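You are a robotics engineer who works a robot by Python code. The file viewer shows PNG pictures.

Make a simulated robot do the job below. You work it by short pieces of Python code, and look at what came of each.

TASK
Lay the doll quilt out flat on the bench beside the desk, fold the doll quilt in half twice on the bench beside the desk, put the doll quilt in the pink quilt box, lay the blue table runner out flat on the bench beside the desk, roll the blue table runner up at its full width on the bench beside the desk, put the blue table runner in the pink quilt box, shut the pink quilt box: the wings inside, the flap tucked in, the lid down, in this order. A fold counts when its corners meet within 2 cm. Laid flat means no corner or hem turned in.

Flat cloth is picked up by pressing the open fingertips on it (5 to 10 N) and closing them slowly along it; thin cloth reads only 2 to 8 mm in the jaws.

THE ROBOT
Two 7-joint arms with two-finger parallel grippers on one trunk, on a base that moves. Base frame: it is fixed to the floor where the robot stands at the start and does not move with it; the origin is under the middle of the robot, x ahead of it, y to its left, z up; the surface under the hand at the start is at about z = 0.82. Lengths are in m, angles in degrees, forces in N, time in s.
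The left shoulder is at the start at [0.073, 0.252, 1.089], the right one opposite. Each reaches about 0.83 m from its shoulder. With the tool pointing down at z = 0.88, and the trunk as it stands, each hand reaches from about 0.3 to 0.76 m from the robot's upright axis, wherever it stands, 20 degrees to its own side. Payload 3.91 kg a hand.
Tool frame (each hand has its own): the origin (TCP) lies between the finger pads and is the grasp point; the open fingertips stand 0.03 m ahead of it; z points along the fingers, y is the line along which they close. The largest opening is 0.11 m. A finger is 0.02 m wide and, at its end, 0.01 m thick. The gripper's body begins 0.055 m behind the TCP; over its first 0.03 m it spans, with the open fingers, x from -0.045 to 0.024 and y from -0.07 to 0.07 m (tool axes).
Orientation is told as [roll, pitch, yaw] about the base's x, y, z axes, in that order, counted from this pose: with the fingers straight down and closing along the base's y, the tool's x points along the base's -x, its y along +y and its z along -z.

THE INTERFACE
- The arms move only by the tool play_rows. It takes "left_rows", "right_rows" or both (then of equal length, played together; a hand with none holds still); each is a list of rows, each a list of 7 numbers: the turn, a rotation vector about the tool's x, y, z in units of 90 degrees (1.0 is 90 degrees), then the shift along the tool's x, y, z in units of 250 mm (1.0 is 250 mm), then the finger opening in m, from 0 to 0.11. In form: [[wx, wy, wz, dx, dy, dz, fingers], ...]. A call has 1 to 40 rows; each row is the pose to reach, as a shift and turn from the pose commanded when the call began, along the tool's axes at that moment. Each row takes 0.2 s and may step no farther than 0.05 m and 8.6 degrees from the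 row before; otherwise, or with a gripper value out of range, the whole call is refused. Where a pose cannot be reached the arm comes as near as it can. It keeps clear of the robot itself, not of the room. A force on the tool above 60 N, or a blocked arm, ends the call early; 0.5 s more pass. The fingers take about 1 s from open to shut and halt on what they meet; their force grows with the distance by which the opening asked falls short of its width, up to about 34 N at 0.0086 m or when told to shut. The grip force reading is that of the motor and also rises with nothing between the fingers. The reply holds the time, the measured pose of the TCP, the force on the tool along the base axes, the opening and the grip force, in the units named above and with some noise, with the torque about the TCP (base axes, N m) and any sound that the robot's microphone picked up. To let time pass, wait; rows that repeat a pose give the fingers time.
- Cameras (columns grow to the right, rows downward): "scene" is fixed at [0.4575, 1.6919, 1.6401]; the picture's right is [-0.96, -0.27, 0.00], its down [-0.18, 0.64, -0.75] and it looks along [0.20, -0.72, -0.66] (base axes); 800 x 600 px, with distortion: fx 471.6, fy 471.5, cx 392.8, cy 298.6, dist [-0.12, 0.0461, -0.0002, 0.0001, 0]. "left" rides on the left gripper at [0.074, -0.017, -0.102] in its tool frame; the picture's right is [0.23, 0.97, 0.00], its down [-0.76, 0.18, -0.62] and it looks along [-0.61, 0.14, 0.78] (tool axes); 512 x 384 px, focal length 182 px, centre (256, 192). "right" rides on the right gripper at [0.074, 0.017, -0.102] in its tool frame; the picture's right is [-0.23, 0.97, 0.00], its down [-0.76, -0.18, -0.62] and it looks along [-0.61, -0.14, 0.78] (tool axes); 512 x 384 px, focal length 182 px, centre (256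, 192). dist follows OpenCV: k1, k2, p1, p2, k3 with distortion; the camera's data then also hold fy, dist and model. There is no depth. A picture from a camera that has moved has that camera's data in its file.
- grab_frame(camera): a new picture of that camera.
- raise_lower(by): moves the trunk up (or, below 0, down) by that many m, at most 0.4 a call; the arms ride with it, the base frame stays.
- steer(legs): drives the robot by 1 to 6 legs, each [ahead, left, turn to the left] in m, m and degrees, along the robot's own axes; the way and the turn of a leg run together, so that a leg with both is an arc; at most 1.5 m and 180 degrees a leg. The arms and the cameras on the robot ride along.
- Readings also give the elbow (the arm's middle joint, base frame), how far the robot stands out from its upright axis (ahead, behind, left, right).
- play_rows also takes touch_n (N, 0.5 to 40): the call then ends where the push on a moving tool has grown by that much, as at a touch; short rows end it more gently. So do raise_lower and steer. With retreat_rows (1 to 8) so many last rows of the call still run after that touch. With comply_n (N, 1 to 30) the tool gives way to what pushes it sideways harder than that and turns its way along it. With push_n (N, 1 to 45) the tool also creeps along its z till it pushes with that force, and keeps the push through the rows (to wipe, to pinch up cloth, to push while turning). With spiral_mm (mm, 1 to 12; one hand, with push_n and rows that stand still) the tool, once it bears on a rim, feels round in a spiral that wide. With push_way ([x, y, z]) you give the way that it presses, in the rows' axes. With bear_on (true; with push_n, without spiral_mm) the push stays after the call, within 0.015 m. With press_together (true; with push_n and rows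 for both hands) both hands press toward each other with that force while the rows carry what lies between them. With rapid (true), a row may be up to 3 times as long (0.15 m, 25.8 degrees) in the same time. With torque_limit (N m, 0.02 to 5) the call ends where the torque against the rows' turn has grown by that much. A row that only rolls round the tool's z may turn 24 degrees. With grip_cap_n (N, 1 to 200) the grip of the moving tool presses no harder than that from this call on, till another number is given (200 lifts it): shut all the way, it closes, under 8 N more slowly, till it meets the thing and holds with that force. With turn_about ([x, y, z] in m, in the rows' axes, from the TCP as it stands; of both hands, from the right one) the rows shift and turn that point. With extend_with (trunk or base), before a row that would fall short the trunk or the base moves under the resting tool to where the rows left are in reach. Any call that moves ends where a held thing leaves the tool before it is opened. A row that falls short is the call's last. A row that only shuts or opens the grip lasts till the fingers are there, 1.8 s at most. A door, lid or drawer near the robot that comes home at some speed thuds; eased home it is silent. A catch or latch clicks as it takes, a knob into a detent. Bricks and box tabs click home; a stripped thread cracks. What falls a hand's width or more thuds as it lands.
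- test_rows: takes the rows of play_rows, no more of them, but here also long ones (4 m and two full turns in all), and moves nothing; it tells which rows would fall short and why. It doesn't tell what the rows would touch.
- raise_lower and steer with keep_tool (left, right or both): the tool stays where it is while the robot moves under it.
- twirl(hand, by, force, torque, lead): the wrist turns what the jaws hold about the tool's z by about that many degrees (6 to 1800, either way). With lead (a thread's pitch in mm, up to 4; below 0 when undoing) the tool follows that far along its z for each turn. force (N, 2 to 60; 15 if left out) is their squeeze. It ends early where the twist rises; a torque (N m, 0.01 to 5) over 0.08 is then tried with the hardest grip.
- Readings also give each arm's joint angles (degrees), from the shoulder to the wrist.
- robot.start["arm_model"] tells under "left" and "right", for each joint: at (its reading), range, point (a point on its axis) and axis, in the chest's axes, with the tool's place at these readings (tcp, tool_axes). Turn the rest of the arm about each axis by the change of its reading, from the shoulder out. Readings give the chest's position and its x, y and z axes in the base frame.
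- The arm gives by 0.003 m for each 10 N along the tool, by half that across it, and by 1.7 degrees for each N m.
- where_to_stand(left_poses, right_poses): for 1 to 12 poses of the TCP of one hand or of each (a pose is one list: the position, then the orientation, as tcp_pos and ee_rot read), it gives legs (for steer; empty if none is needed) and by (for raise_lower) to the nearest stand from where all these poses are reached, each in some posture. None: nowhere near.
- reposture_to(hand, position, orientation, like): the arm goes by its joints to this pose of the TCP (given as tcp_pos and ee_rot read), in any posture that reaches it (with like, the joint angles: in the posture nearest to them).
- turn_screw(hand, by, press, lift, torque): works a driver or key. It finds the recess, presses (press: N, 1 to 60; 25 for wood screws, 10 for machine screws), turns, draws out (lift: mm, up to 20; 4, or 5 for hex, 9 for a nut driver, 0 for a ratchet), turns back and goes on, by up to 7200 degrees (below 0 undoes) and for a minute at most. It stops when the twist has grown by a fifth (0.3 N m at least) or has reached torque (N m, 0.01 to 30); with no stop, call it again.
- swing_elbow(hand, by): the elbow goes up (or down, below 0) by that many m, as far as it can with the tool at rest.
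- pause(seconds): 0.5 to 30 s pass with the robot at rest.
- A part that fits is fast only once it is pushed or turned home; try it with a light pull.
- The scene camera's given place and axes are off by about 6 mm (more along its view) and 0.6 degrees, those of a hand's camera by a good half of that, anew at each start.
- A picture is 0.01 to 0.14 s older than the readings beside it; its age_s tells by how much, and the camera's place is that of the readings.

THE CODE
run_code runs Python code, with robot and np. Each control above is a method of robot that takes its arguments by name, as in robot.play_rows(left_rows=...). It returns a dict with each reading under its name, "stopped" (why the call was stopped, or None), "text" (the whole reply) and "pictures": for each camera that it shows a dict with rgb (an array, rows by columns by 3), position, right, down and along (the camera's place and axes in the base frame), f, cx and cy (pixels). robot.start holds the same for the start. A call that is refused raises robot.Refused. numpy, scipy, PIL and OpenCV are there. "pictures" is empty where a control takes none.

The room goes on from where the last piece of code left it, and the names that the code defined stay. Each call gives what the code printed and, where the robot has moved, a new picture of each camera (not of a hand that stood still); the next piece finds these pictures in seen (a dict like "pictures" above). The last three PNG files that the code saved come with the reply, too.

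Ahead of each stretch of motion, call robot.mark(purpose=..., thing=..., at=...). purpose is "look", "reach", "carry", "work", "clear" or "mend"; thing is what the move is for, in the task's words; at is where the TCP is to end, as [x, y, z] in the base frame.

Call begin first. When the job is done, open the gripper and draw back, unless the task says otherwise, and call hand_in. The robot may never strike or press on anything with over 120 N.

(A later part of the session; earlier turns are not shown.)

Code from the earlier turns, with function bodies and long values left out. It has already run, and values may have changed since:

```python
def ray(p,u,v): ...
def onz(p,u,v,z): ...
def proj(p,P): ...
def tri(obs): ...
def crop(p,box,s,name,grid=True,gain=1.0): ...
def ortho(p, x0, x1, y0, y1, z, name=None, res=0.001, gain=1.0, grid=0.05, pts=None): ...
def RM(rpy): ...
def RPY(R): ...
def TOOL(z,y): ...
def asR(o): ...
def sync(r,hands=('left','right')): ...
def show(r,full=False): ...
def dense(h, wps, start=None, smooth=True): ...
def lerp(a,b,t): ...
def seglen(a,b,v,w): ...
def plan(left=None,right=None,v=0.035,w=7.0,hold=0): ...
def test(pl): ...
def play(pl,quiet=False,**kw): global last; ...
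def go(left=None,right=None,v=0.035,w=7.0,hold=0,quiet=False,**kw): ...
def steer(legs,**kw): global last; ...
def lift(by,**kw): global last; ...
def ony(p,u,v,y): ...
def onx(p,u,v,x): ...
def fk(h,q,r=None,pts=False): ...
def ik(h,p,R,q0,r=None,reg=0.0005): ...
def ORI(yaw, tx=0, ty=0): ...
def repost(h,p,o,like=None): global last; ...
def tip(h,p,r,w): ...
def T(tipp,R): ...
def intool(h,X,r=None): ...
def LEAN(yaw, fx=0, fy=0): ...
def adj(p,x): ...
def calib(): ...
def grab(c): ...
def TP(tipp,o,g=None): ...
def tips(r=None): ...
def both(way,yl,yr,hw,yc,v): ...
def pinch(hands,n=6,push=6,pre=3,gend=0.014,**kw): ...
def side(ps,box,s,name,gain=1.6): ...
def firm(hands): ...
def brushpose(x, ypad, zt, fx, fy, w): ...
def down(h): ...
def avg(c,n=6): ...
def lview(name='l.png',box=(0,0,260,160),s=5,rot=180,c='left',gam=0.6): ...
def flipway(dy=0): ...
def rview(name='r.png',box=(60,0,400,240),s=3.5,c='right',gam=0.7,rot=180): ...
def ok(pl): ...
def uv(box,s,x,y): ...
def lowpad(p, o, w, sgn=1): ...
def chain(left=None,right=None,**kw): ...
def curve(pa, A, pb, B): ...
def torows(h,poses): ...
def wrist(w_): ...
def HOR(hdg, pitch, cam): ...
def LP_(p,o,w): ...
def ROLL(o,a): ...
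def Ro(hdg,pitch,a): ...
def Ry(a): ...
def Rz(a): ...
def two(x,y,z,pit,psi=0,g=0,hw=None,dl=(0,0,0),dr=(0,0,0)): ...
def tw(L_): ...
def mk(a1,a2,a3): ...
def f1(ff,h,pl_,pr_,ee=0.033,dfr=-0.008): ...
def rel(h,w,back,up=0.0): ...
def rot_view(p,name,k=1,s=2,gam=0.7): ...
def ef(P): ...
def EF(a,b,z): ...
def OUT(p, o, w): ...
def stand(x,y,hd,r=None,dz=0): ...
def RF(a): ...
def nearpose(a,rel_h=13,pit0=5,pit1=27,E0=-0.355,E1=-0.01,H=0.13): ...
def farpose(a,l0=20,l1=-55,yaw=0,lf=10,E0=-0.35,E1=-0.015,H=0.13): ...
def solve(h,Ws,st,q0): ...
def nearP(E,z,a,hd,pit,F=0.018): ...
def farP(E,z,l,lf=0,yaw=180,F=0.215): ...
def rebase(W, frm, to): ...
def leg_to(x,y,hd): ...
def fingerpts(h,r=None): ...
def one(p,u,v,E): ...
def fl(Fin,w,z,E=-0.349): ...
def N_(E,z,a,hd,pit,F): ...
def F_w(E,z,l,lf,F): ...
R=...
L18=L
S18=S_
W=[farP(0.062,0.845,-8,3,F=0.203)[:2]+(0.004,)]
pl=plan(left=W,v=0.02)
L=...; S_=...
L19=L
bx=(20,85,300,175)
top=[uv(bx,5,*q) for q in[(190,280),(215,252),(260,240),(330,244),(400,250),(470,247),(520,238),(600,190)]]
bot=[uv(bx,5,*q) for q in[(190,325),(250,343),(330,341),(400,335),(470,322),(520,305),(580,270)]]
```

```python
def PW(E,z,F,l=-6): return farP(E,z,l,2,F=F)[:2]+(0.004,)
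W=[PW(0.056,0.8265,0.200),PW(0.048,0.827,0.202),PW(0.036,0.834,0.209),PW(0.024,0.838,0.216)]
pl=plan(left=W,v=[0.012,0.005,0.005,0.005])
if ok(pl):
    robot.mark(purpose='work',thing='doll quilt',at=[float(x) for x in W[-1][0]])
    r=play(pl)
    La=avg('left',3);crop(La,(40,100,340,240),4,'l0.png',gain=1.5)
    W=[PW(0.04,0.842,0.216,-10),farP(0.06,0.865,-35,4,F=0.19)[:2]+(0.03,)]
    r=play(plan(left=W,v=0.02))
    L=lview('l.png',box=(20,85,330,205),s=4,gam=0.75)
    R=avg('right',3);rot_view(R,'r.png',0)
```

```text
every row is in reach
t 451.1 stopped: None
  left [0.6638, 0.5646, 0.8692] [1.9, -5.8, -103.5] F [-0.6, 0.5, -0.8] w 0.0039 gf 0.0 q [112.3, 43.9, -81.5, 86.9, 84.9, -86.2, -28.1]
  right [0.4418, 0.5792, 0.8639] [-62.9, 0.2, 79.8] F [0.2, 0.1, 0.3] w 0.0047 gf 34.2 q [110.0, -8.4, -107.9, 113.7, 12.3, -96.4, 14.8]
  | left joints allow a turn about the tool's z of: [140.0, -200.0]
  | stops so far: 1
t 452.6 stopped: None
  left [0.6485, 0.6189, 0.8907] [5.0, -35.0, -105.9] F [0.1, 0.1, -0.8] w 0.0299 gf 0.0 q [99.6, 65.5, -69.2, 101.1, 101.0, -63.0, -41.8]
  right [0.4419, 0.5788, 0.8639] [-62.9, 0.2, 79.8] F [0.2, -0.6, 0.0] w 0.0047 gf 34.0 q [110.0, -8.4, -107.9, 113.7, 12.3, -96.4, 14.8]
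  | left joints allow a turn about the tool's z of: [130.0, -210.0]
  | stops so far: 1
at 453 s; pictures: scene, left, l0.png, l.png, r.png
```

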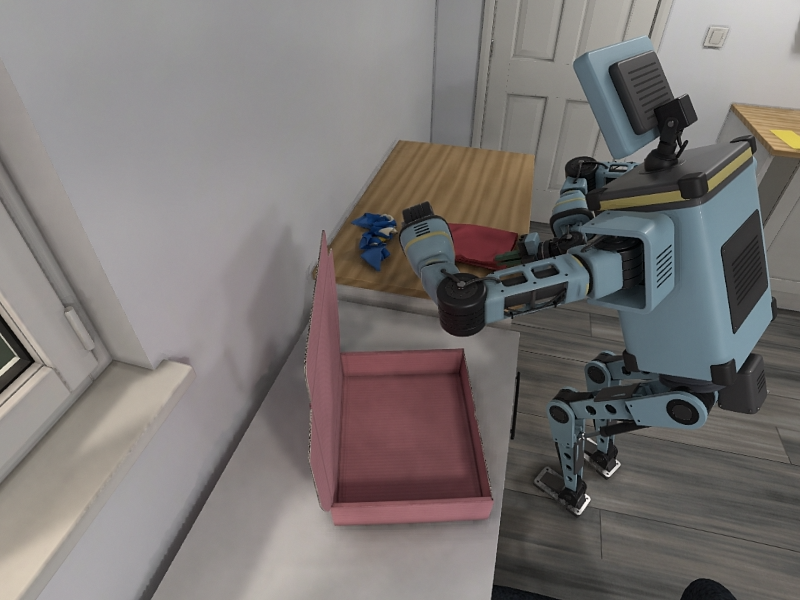

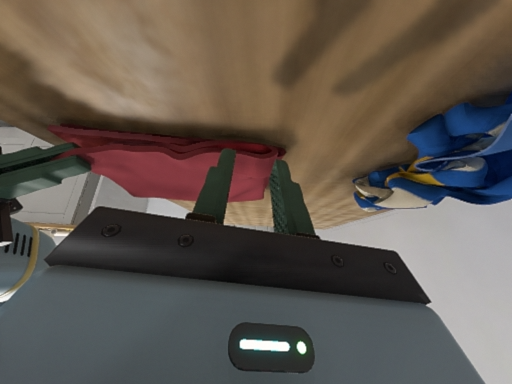

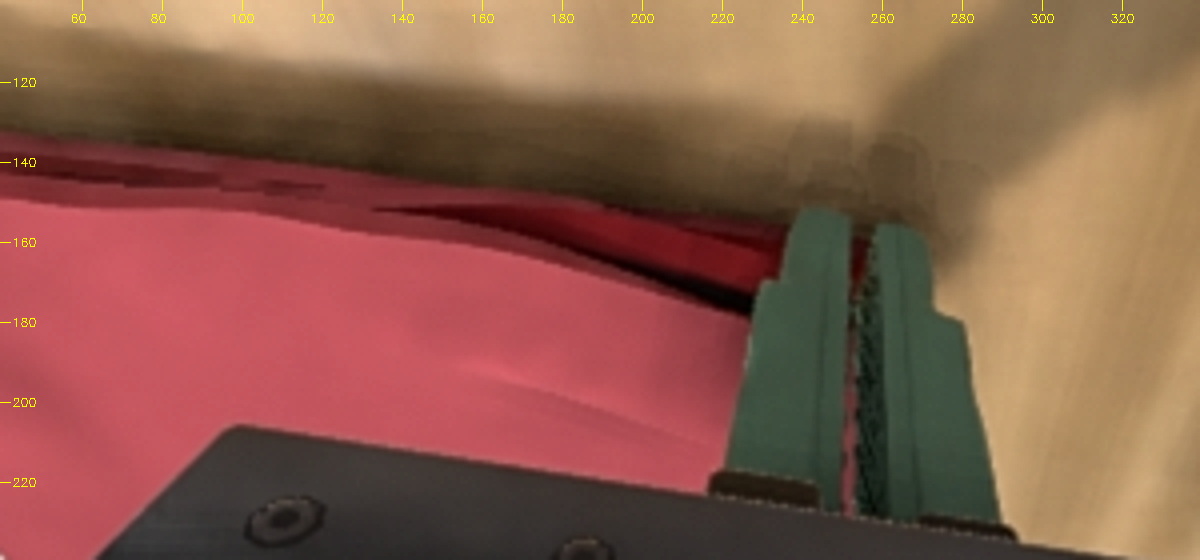

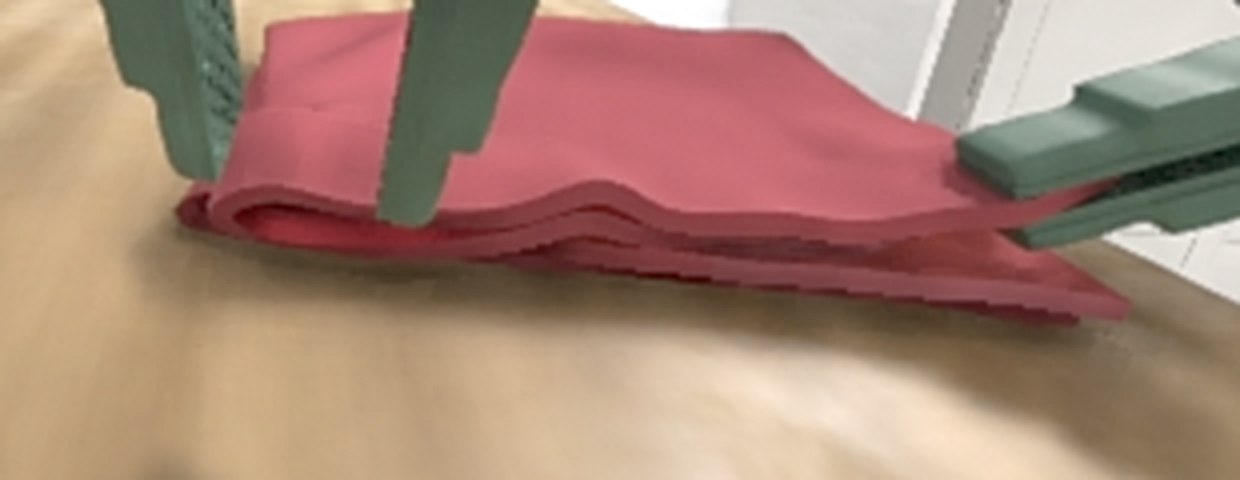

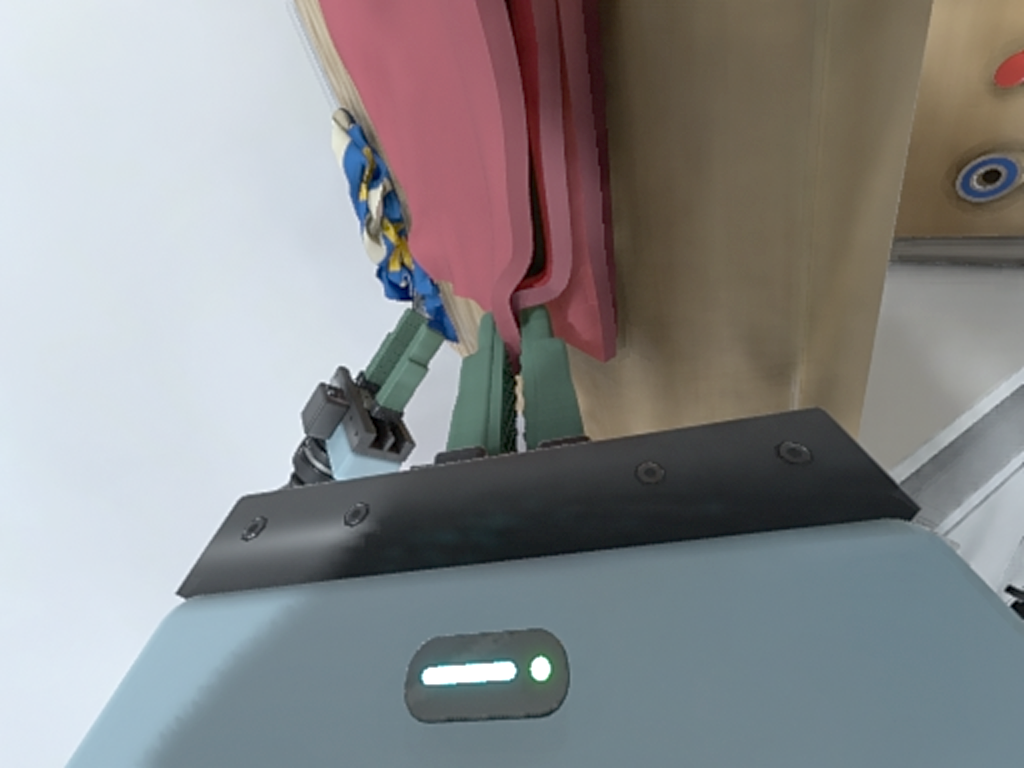

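```python
L20=L;R20=R;bx=(20,85,330,205)
print(L['position'])
for nm,q,zs in[('low crease tip',(176,212),[.827]),('low crease bot',(195,228),[.8204]),('top crease tip',(211,207),[.837,.84,.843]),('K bot',(390,258),[.829,.832]),('I top',(300,185),[.847,.851]),('low bot',(560,268),[.8204]),('S',(1079,324),[.8204]),('Bbot',(1129,318),[.827]),('Btop',(1128,300),[.8335])]:
    for z in zs:
        P=onz(L20,*uv(bx,4,*q),z);print(nm,P.round(4),ef(P))
b2=(20,85,300,175)
for nm,ob in [('Btop',[(L20,*uv(bx,4,1128,300)),(L18,*uv(b2,5,1338,333)),(R20,302,180)]),('Bbot',[(L20,*uv(bx,4,1129,318)),(L18,*uv(b2,5,1338,358)),(R20,308,177)]),('S',[(L20,*uv(bx,4,1079,324)),(L18,*uv(b2,5,1283,376))])]:
    P,er=tri(ob);print(nm,P.round(4),ef(P),er)
```

```text
[0.656  0.7389 0.93  ]
low crease tip [0.6751 0.556  0.827 ] [0.0215 0.2303]
low crease bot [0.6699 0.553  0.8204] [0.0174 0.226 ]
top crease tip [0.6646 0.5705 0.837 ] [0.0333 0.2168]
top crease tip [0.6644 0.576  0.84  ] [0.0385 0.2153]
top crease tip [0.6641 0.5814 0.843 ] [0.0437 0.2138]
K bot [0.6186 0.5788 0.829 ] [0.0308 0.1701]
K bot [0.6197 0.5836 0.832 ] [0.0357 0.1701]
I top [0.6426 0.576  0.847 ] [0.0335 0.194 ]
I top [0.6432 0.5839 0.851 ] [0.0413 0.1929]
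low bot [0.5685 0.5674 0.8204] [0.0081 0.1239]
S [0.4365 0.5858 0.8204] [-0.0044 -0.0087]
Bbot [0.4328 0.5919 0.827 ] [ 0.0008 -0.0138]
Btop [0.4382 0.5939 0.8335] [ 0.004 -0.009]
Btop [0.4355 0.5909 0.8318] [ 0.0004 -0.0109] [0.001, 0.0017, 0.0027]
Bbot [0.4344 0.5908 0.8269] [ 0.0001 -0.0119] [0.0019, 0.0013, 0.0031]
S [0.4329 0.583  0.8185] [-0.0079 -0.0116] [0.0002, 0.0002]
at 453 s; pictures: none, as the robot has not moved
```

```python
S20=avg('scene',6);crop(S20,(420,200,540,285),9,'sc.png',gain=1.5)
for px in[(443,222.5),(480,225),(517,232.5)]:
    for z in(0.845,0.855,0.865): print(px,z,ef(onz(S18,*px,z)))
for q,qq in[((268,22),(186,84)),((785,32),(820,67))]:
    P,er=tri([(L20,*uv(bx,4,*q)),(L18,*uv(b2,5,*qq))]);print(P.round(3),ef(P),er)
print(tri([(L20,*uv(bx,4,268,22)),(S18,443,222.7)]),tri([(L20,*uv(bx,4,785,32)),(S18,517,232.5)]))
```

```text
(443, 222.5) 0.845 [-0.1301  0.2445]
(443, 222.5) 0.855 [-0.115   0.2384]
(443, 222.5) 0.865 [-0.1     0.2323]
(480, 225) 0.845 [-0.173   0.1357]
(480, 225) 0.855 [-0.1574  0.131 ]
(480, 225) 0.865 [-0.1419  0.1263]
(517, 232.5) 0.845 [-0.1884  0.0191]
(517, 232.5) 0.855 [-0.1726  0.0159]
(517, 232.5) 0.865 [-0.1568  0.0127]
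[0.648 0.38  0.838] [-0.1555  0.2447] [0.0004, 0.0004]
[0.414 0.43  0.858] [-0.1608  0.0055] [0.0008, 0.0008]
(array([0.6512, 0.4112, 0.847 ]), [0.0021, 0.0021]) (array([0.4209, 0.4341, 0.8624]), [0.0033, 0.0033])
at 453 s; pictures: sc.png
```

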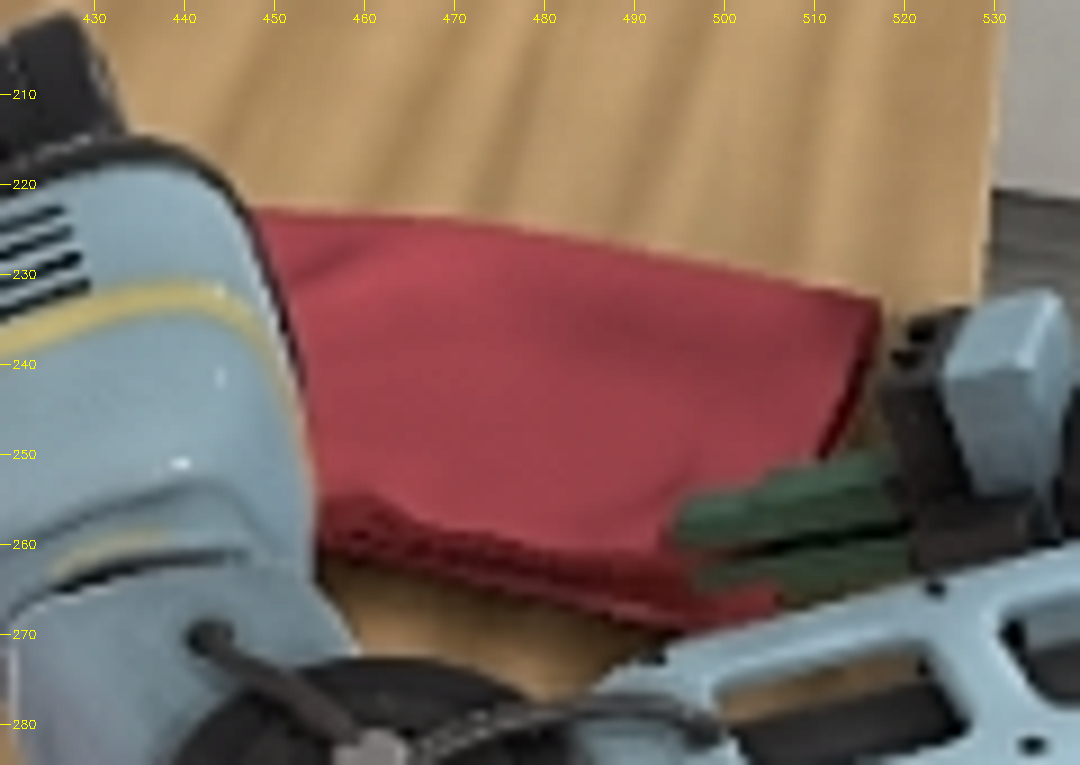

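```python
W=[PW(0.056,0.835,0.206,-12),PW(0.044,0.828,0.208),PW(0.030,0.837,0.215),PW(0.016,0.840,0.223),PW(0.004,0.842,0.229)]
pl=plan(left=W,v=[0.015,0.008,0.005,0.005,0.005])
if ok(pl):
    robot.mark(purpose='work',thing='doll quilt',at=[float(x) for x in W[-1][0]])
    r=play(pl)
    La=avg('left',3);crop(La,(40,80,340,240),4,'l0.png',gain=1.5)
    W=[PW(0.02,0.846,0.229,-8),PW(0.04,0.85,0.225,-18),farP(0.06,0.865,-35,4,F=0.19)[:2]+(0.03,)]
    r=play(plan(left=W,v=[0.008,0.012,0.02]))
    L=lview('l.png',box=(20,85,330,205),s=4,gam=0.75)
    S_=avg('scene',4);crop(S_,(420,200,540,285),9,'sc.png',gain=1.5)
```

```text
every row is in reach
t 456.5 stopped: None
  left [0.6703, 0.5423, 0.872] [1.9, -6.0, -103.5] F [-0.3, 0.9, -0.3] w 0.0034 gf 0.5 q [111.5, 39.7, -79.3, 81.6, 83.6, -87.4, -29.4]
  right [0.4419, 0.579, 0.8639] [-62.9, 0.2, 79.8] F [-0.5, -0.4, -0.1] w 0.0047 gf 34.6 q [109.8, -8.4, -108.1, 113.5, 12.1, -96.2, 14.9]
  | left joints allow a turn about the tool's z of: [140.0, -200.0]
  | stops so far: 1
t 458.9 stopped: None
  left [0.6504, 0.6192, 0.8899] [4.9, -34.7, -105.9] F [-0.3, 0.1, 0.2] w 0.0301 gf 0.1 q [99.5, 65.5, -68.6, 101.2, 100.8, -63.6, -41.6]
  right [0.442, 0.5787, 0.8639] [-62.9, 0.2, 79.8] F [-0.7, -0.1, 0.5] w 0.0047 gf 34.0 q [110.2, -8.4, -107.7, 113.8, 12.4, -96.5, 14.7]
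  | left joints allow a turn about the tool's z of: [130.0, -210.0]
  | stops so far: 1
at 459 s; pictures: scene, l0.png, l.png, sc.png
```

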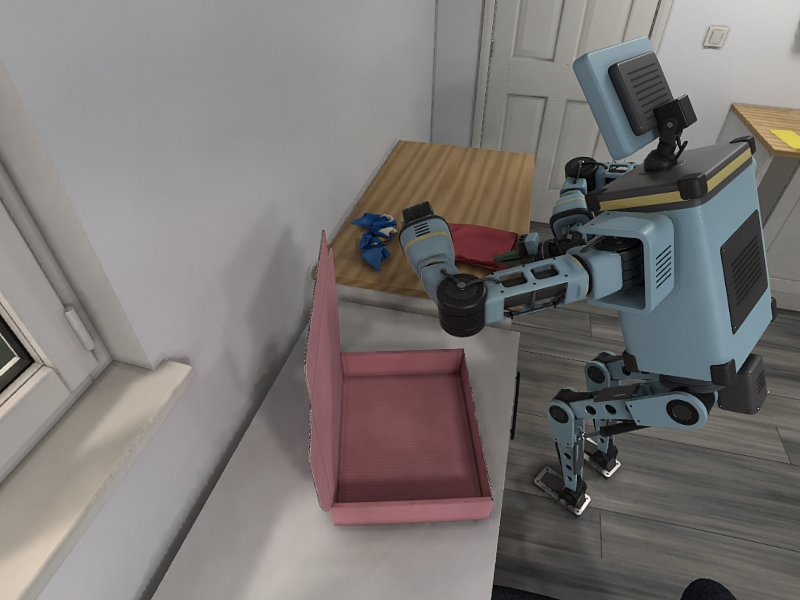

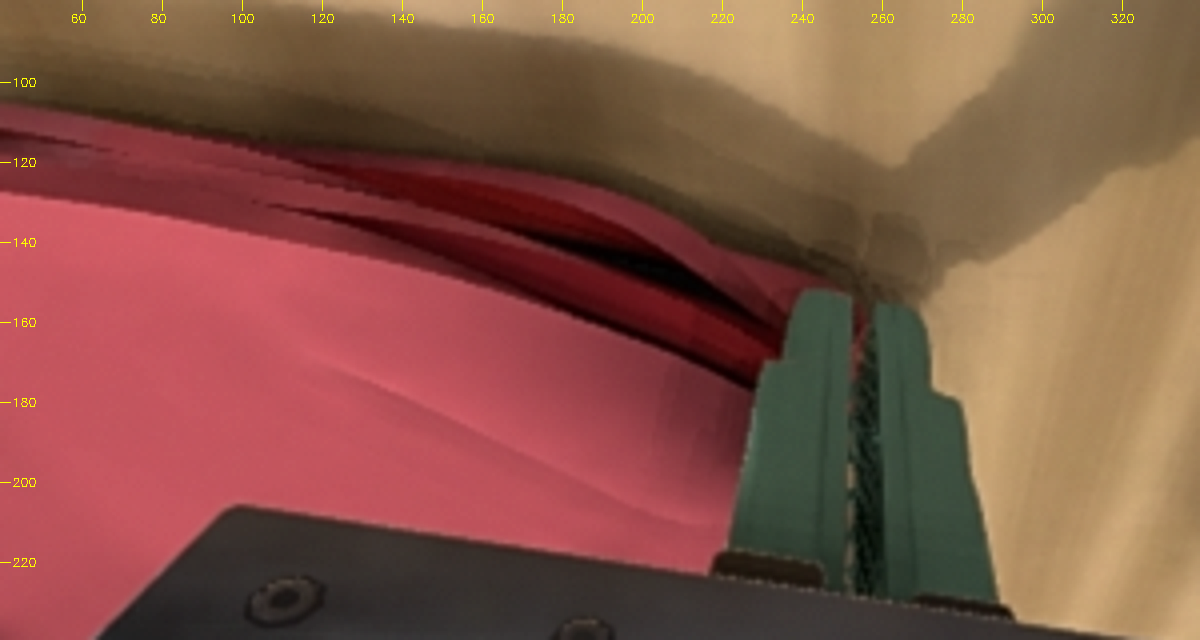

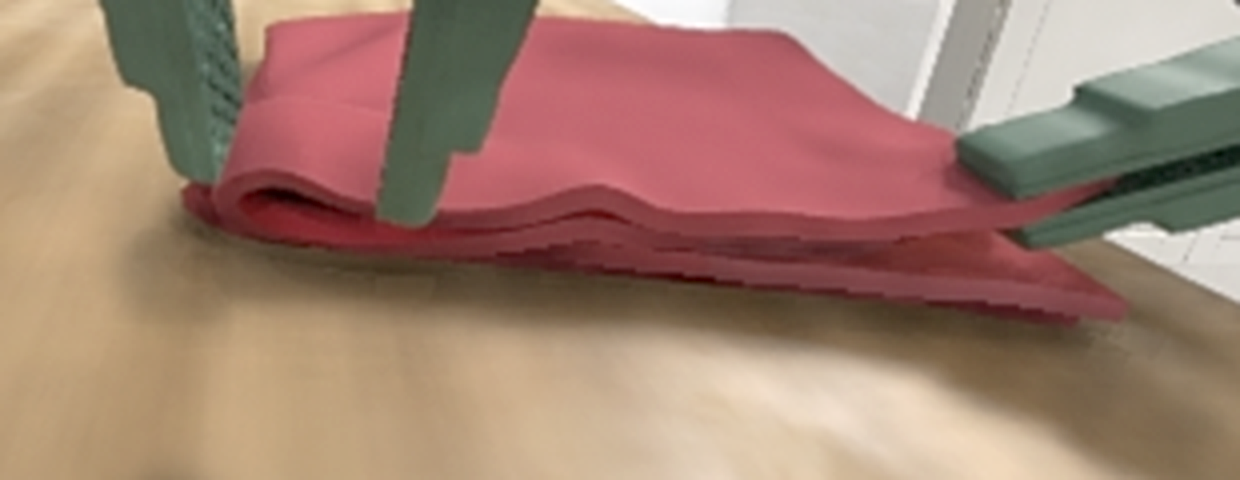

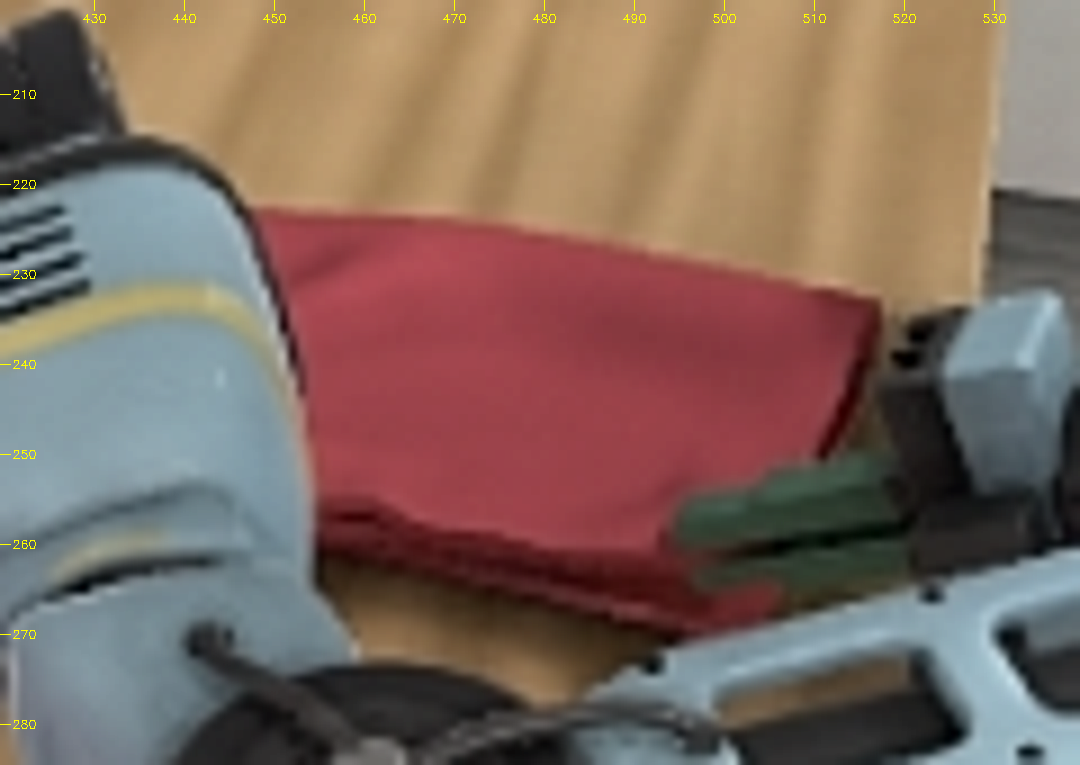

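```python
L21=L
W=[farP(0.02,0.885,-20,2,F=0.2)[:2]+(0.035,),farP(-0.065,0.875,-2,0,F=0.218)[:2]+(0.04,)]
pl=plan(left=W,v=0.025)
if ok(pl):
    robot.mark(purpose='reach',thing='doll quilt',at=[float(x) for x in W[-1][0]])
    r=play(pl)
    L=avg('left',4);L22=L;rot_view(L,'l.png',0)
    ortho(L,0.40,0.72,0.36,0.64,0.84,'o.png',res=0.0003,gain=1.3,grid=0.02)
```

```text
every row is in reach
t 460.9 stopped: None
  left [0.6469, 0.4757, 0.9066] [-0.4, -1.9, -103.4] F [-0.1, 0.9, -0.7] w 0.0401 gf 0.1 q [117.3, 26.7, -81.0, 71.6, 85.6, -94.3, -25.9]
  right [0.4419, 0.5795, 0.8639] [-62.9, 0.2, 79.8] F [0.4, -0.1, -0.1] w 0.0047 gf 34.0 q [110.1, -8.4, -107.7, 113.8, 12.4, -96.5, 14.7]
  | left joints allow a turn about the tool's z of: [140.0, -200.0]
  | stops so far: 1
at 461 s; pictures: scene, left, l.png, o.png
```

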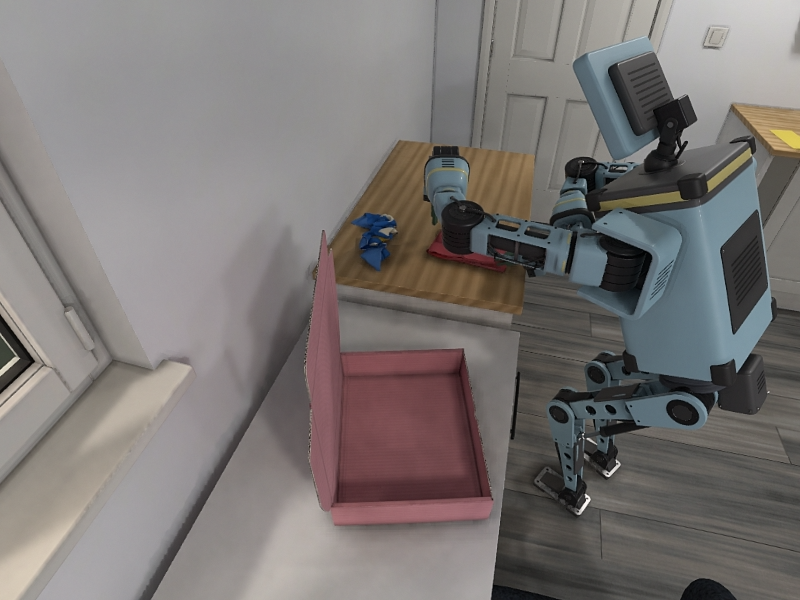

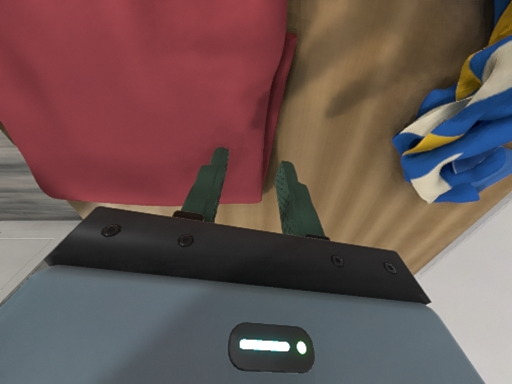

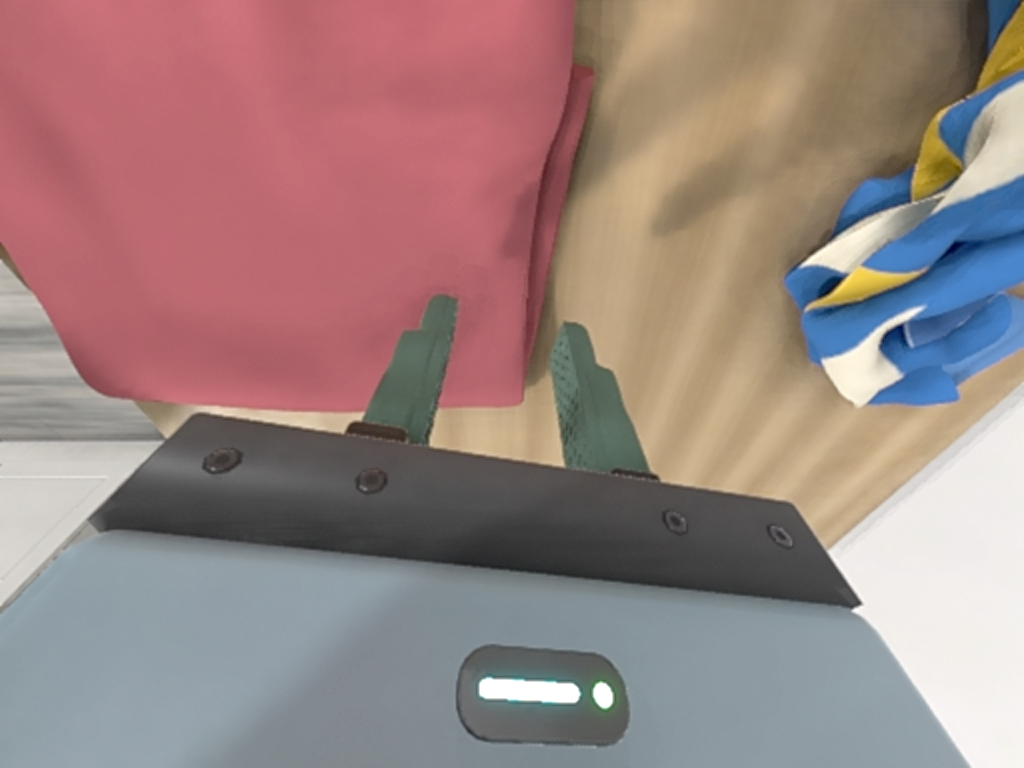

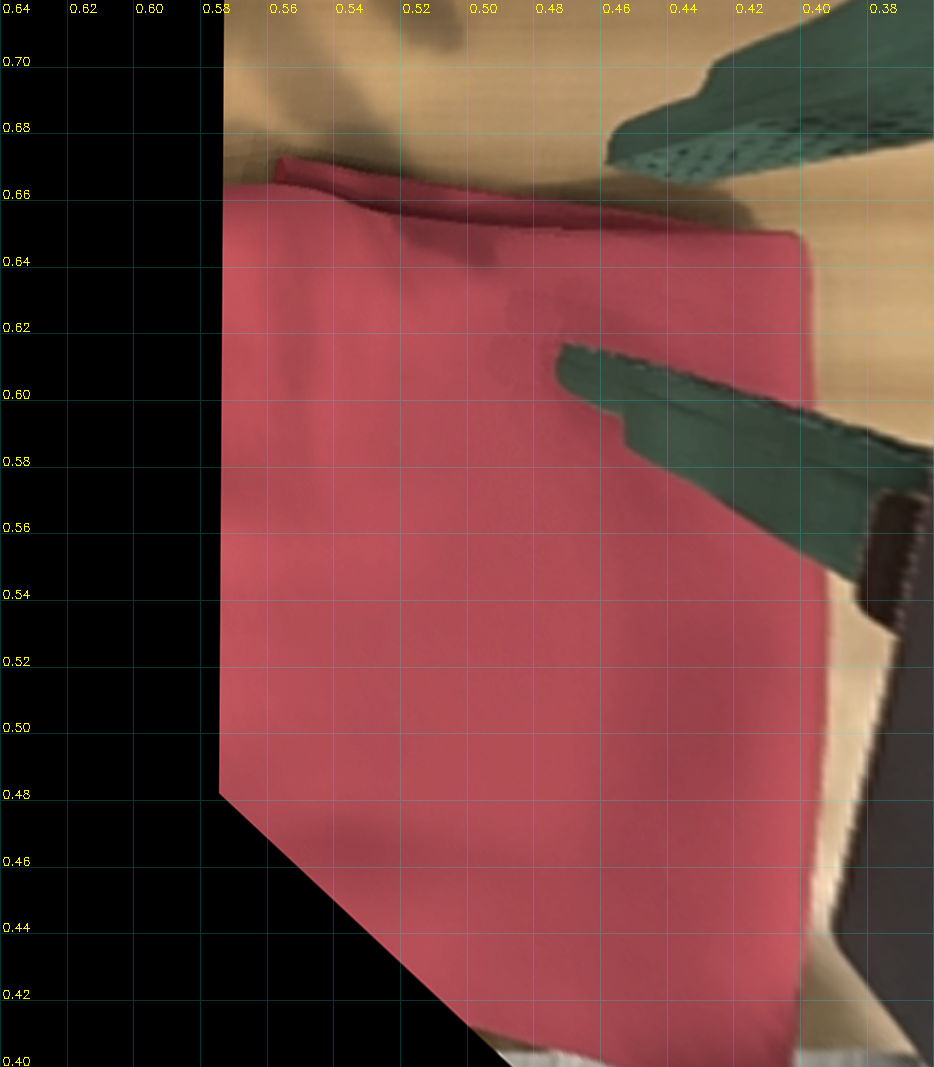

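```python
W=[fl(0.186,0.036,0.86,E=0.032)]
pl=plan(left=W,v=0.025)
if ok(pl):
    robot.mark(purpose='mend',thing='doll quilt',at=[float(x) for x in W[-1][0]])
    r=play(pl)
    L=avg('left',4);L23=L;crop(L,(170,90,330,220),7,'l.png',gain=1.5)
    print({k:ef(P) for k,P in fingerpts('left').items()})
```

```text
every row is in reach
t 462.4 stopped: None
  left [0.6538, 0.5724, 0.8903] [-0.2, 0.0, -103.4] F [0.7, 0.9, -0.5] w 0.0365 gf 0.0 q [114.5, 42.2, -81.5, 86.9, 85.2, -94.2, -26.2]
  right [0.4419, 0.5791, 0.864] [-62.9, 0.2, 79.8] F [0.2, 0.5, 0.1] w 0.0047 gf 33.6 q [109.8, -8.4, -108.2, 113.5, 12.1, -96.2, 14.9]
  | left joints allow a turn about the tool's z of: [140.0, -200.0]
  | stops so far: 1
{(1, 1): array([0.0426, 0.224 ]), (1, -1): array([0.0427, 0.1875]), (-1, 1): array([0.0226, 0.2239]), (-1, -1): array([0.0227, 0.1874])}
at 462 s; pictures: scene, left, l.png
```

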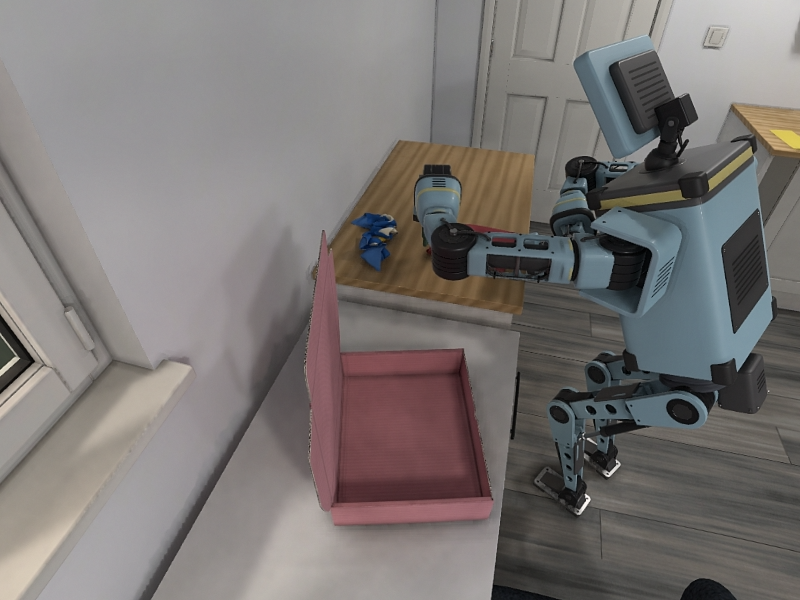

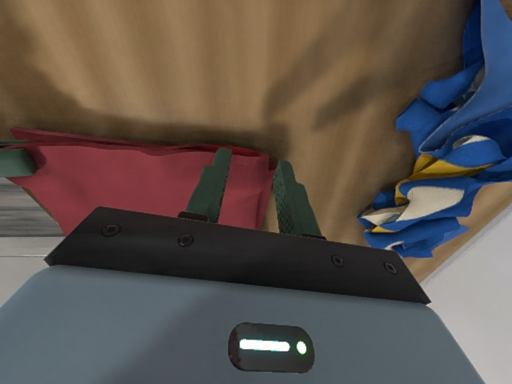

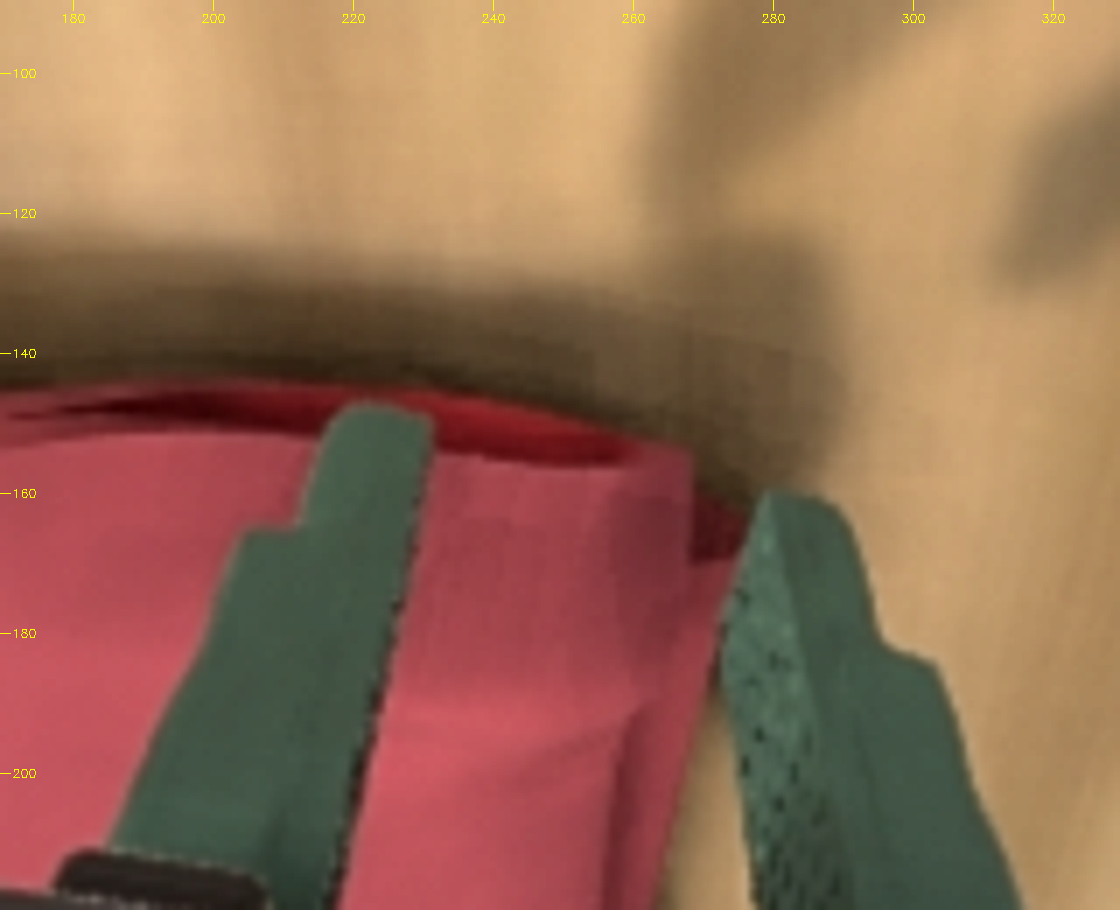

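```python
for nm,ob in [('top crease tip',[(L21,*uv(bx,4,213,200)),(L23,268.5,154.5)]),('low crease top',[(L22,293,34),(L23,274,169.5)]),('low crease top2',[(L21,*uv(bx,4,196,184)),(L23,274,169.5)])]:
    P,er=tri(ob);print(nm,P.round(4),ef(P),er)
top=[uv(bx,4,*q) for q in[(215,192),(240,174),(275,169),(310,177),(345,196),(380,207),(450,210),(500,210),(550,198)]]
bot=[uv(bx,4,*q) for q in[(215,215),(250,238),(300,249),(360,255),(450,258),(500,253),(560,245)]]
for P,er in curve(L23,[(250,158),(236,156),(205,151.5),(185,152)],L21,top): print(ef(P),P[2])
for P,er in curve(L23,[(250,148.5),(236,145.5),(205,143.5),(185,144)],L21,bot): print(ef(P),P[2])
print(ef(onz(L22,297,35,0.829)))
```

```text
top crease tip [0.6647 0.5715 0.8398] [0.0343 0.2167] [0.0007, 0.0007]
low crease top [0.6706 0.5569 0.842 ] [0.0214 0.2257] [0.0006, 0.0006]
low crease top2 [0.671  0.552  0.8341] [0.0167 0.2273] [0.0011, 0.0011]
(250, 158) (array([0.6487, 0.5734, 0.85  ]), [0.0, 0.0]) 39
(236, 156) (array([0.6363, 0.5735, 0.8464]), [0.0001, 0.0001]) 67
(205, 151.5) (array([0.6083, 0.5755, 0.8416]), [0.0002, 0.0002]) 114
(185, 152) (array([0.5901, 0.5754, 0.8421]), [0.0001, 0.0001]) 141
[0.0324 0.2007] 0.8500471441661435
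[0.0297 0.1886] 0.8464461912340884
[0.0252 0.1608] 0.8415618911369196
[0.0209 0.1432] 0.842121195756984
(250, 148.5) (array([0.648 , 0.572 , 0.8281]), [0.0001, 0.0001]) 29
(236, 145.5) (array([0.6347, 0.5752, 0.8281]), [0.0001, 0.0001]) 48
(205, 143.5) (array([0.606 , 0.5776, 0.829 ]), [0.0003, 0.0003]) 76
(185, 144) (array([0.5877, 0.5785, 0.8318]), [0.0, 0.0]) 103
[0.0309 0.2002] 0.8281047176165048
[0.0309 0.1866] 0.8280748268558366
[0.0267 0.1581] 0.8289515080555059
[0.0233 0.1401] 0.8317991348002157
[0.022 0.23 ]
at 462 s; pictures: none, as the robot has not moved
```

```python
W=[fl(0.186,0.035,0.84,E=0.033),fl(0.186,0.035,0.829,E=0.033)]
pl=plan(left=W,v=0.008);p,o,g=W[-1]
pl['left']+=[(p,o,w_) for w_ in(0.028,0.02,0.013,0.0,0.0)]
r=play(pl)
L=avg('left',3);crop(L,(170,90,330,220),6,'l.png',gain=1.5)
R=avg('right',3);crop(R,(170,60,330,200),6,'r.png',gain=1.3)
```

```text
t 465.7 stopped: None
  left [0.6535, 0.5728, 0.8607] [-0.4, 0.1, -103.4] F [-1.1, 0.1, 0.4] w 0.0045 gf 30.3 q [111.5, 42.1, -82.0, 86.5, 83.4, -91.6, -26.6]
  right [0.4421, 0.579, 0.8639] [-62.9, 0.2, 79.8] F [0.5, 0.3, -0.3] w 0.0047 gf 34.2 q [109.7, -8.4, -108.2, 113.5, 12.1, -96.2, 14.9]
  | left joints allow a turn about the tool's z of: [140.0, -200.0]
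  | stops so far: 1
at 466 s; pictures: scene, left, l.png, r.png
```

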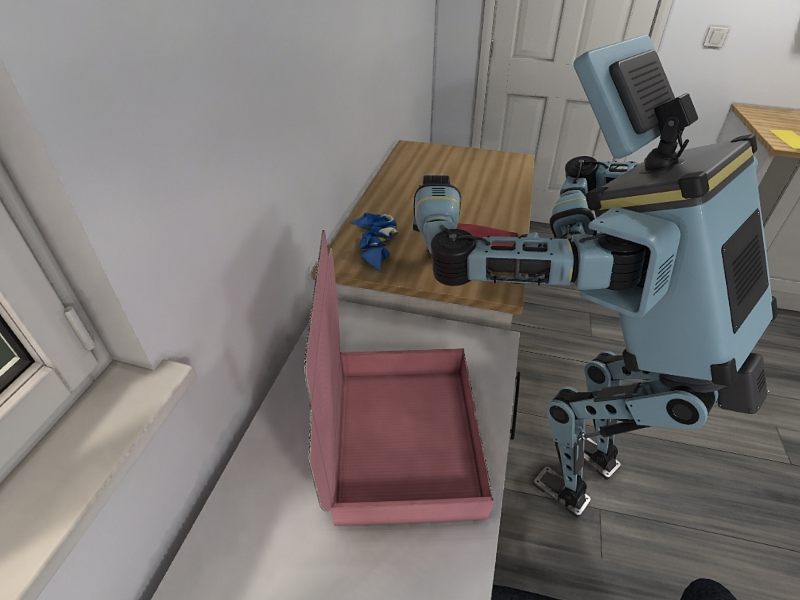

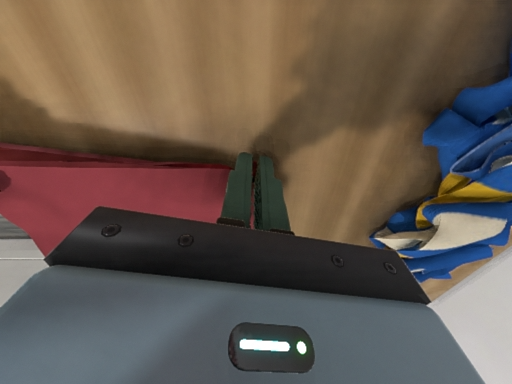

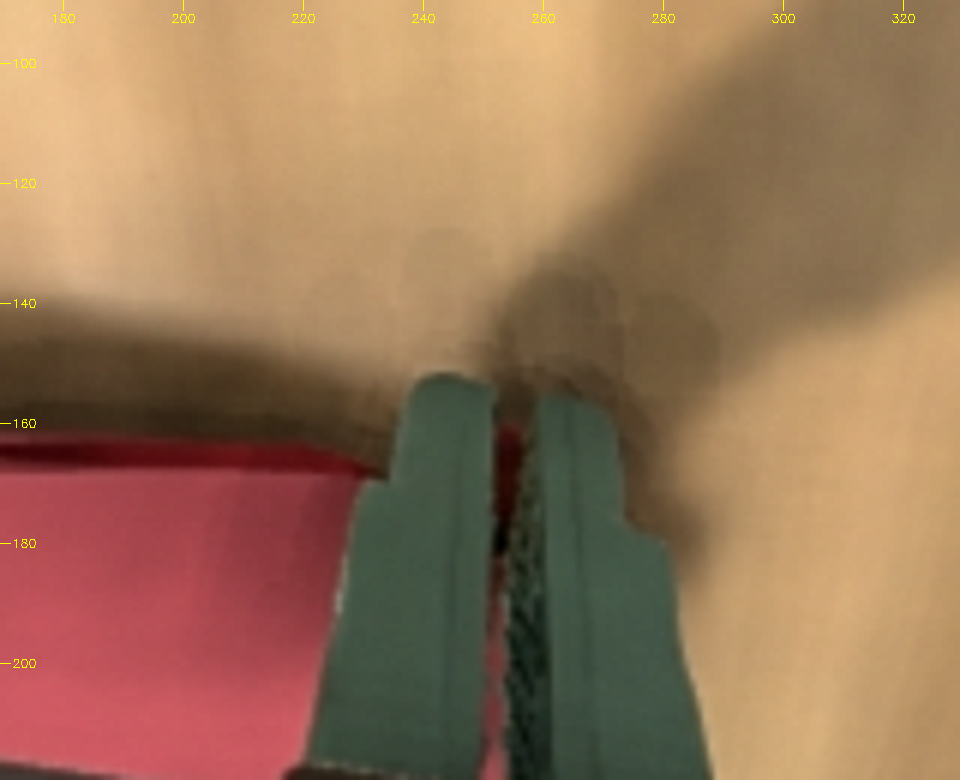

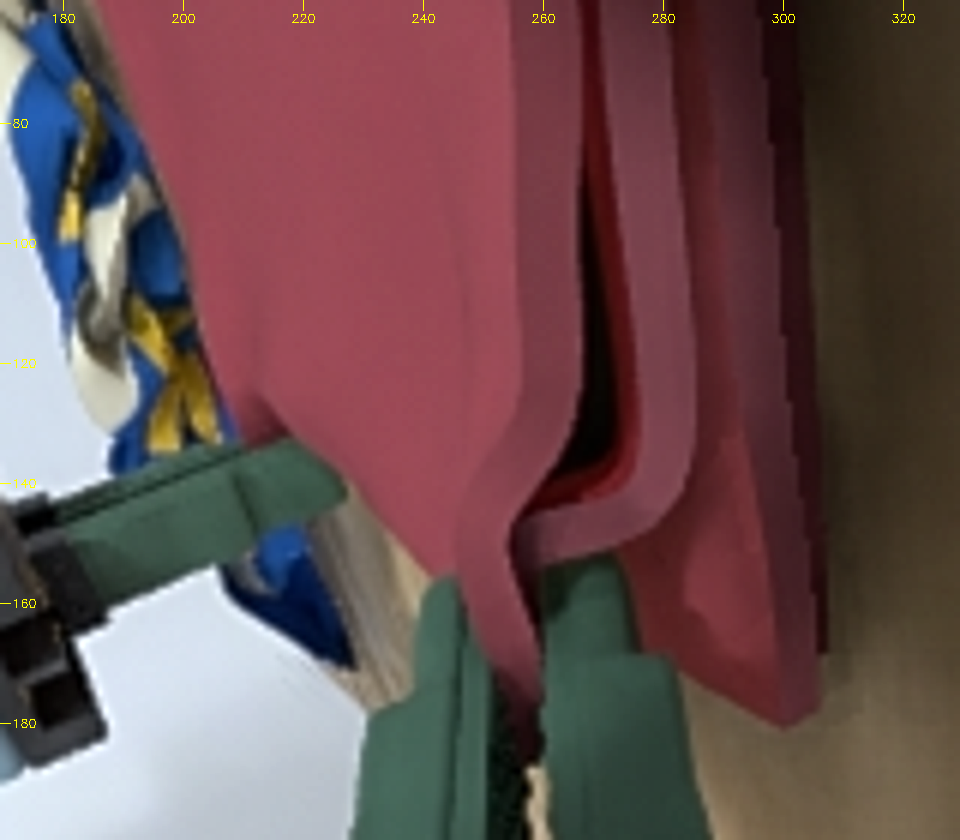

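```python
NU=[N_(-0.016,0.872,178,-10,27,0.025),N_(-0.07,0.918,160,-7,24,0.025),N_(-0.155,0.937,125,-3,20,0.025)]
FU=[F_w(0.022,0.856,0,0,0.204),F_w(-0.038,0.912,2,2,0.204),F_w(-0.135,0.935,4,4,0.204)]
pl=plan(left=FU,right=NU,v=0.018,w=8);print(len(pl['left']))
if ok(pl):
    r=play(pl)
    S_=avg('scene',4);crop(S_,(400,170,560,290),6,'sc.png')
    R=avg('right',3);L=avg('left',3);rot_view(R,'r.png',2);rot_view(L,'l.png',0)
```

```text
13
every row is in reach
t 469.0 stopped: None
  left [0.6119, 0.4082, 0.9649] [4.2, 4.2, -102.9] F [0.3, -0.5, -0.1] w 0.0044 gf 31.1 q [125.2, 12.3, -83.8, 61.3, 84.8, -100.6, -21.7]
  right [0.4058, 0.4335, 0.9465] [-57.9, -50.3, 61.1] F [-0.1, -0.9, -0.1] w 0.0047 gf 34.1 q [100.8, 26.9, -88.3, 137.8, 3.6, -83.0, 43.6]
  | left joints allow a turn about the tool's z of: [150.0, -200.0]
  | right joints allow a turn about the tool's z of: [190.0, -200.0]
  | stops so far: 1
at 469 s; pictures: scene, right, left, sc.png, r.png, l.png
```

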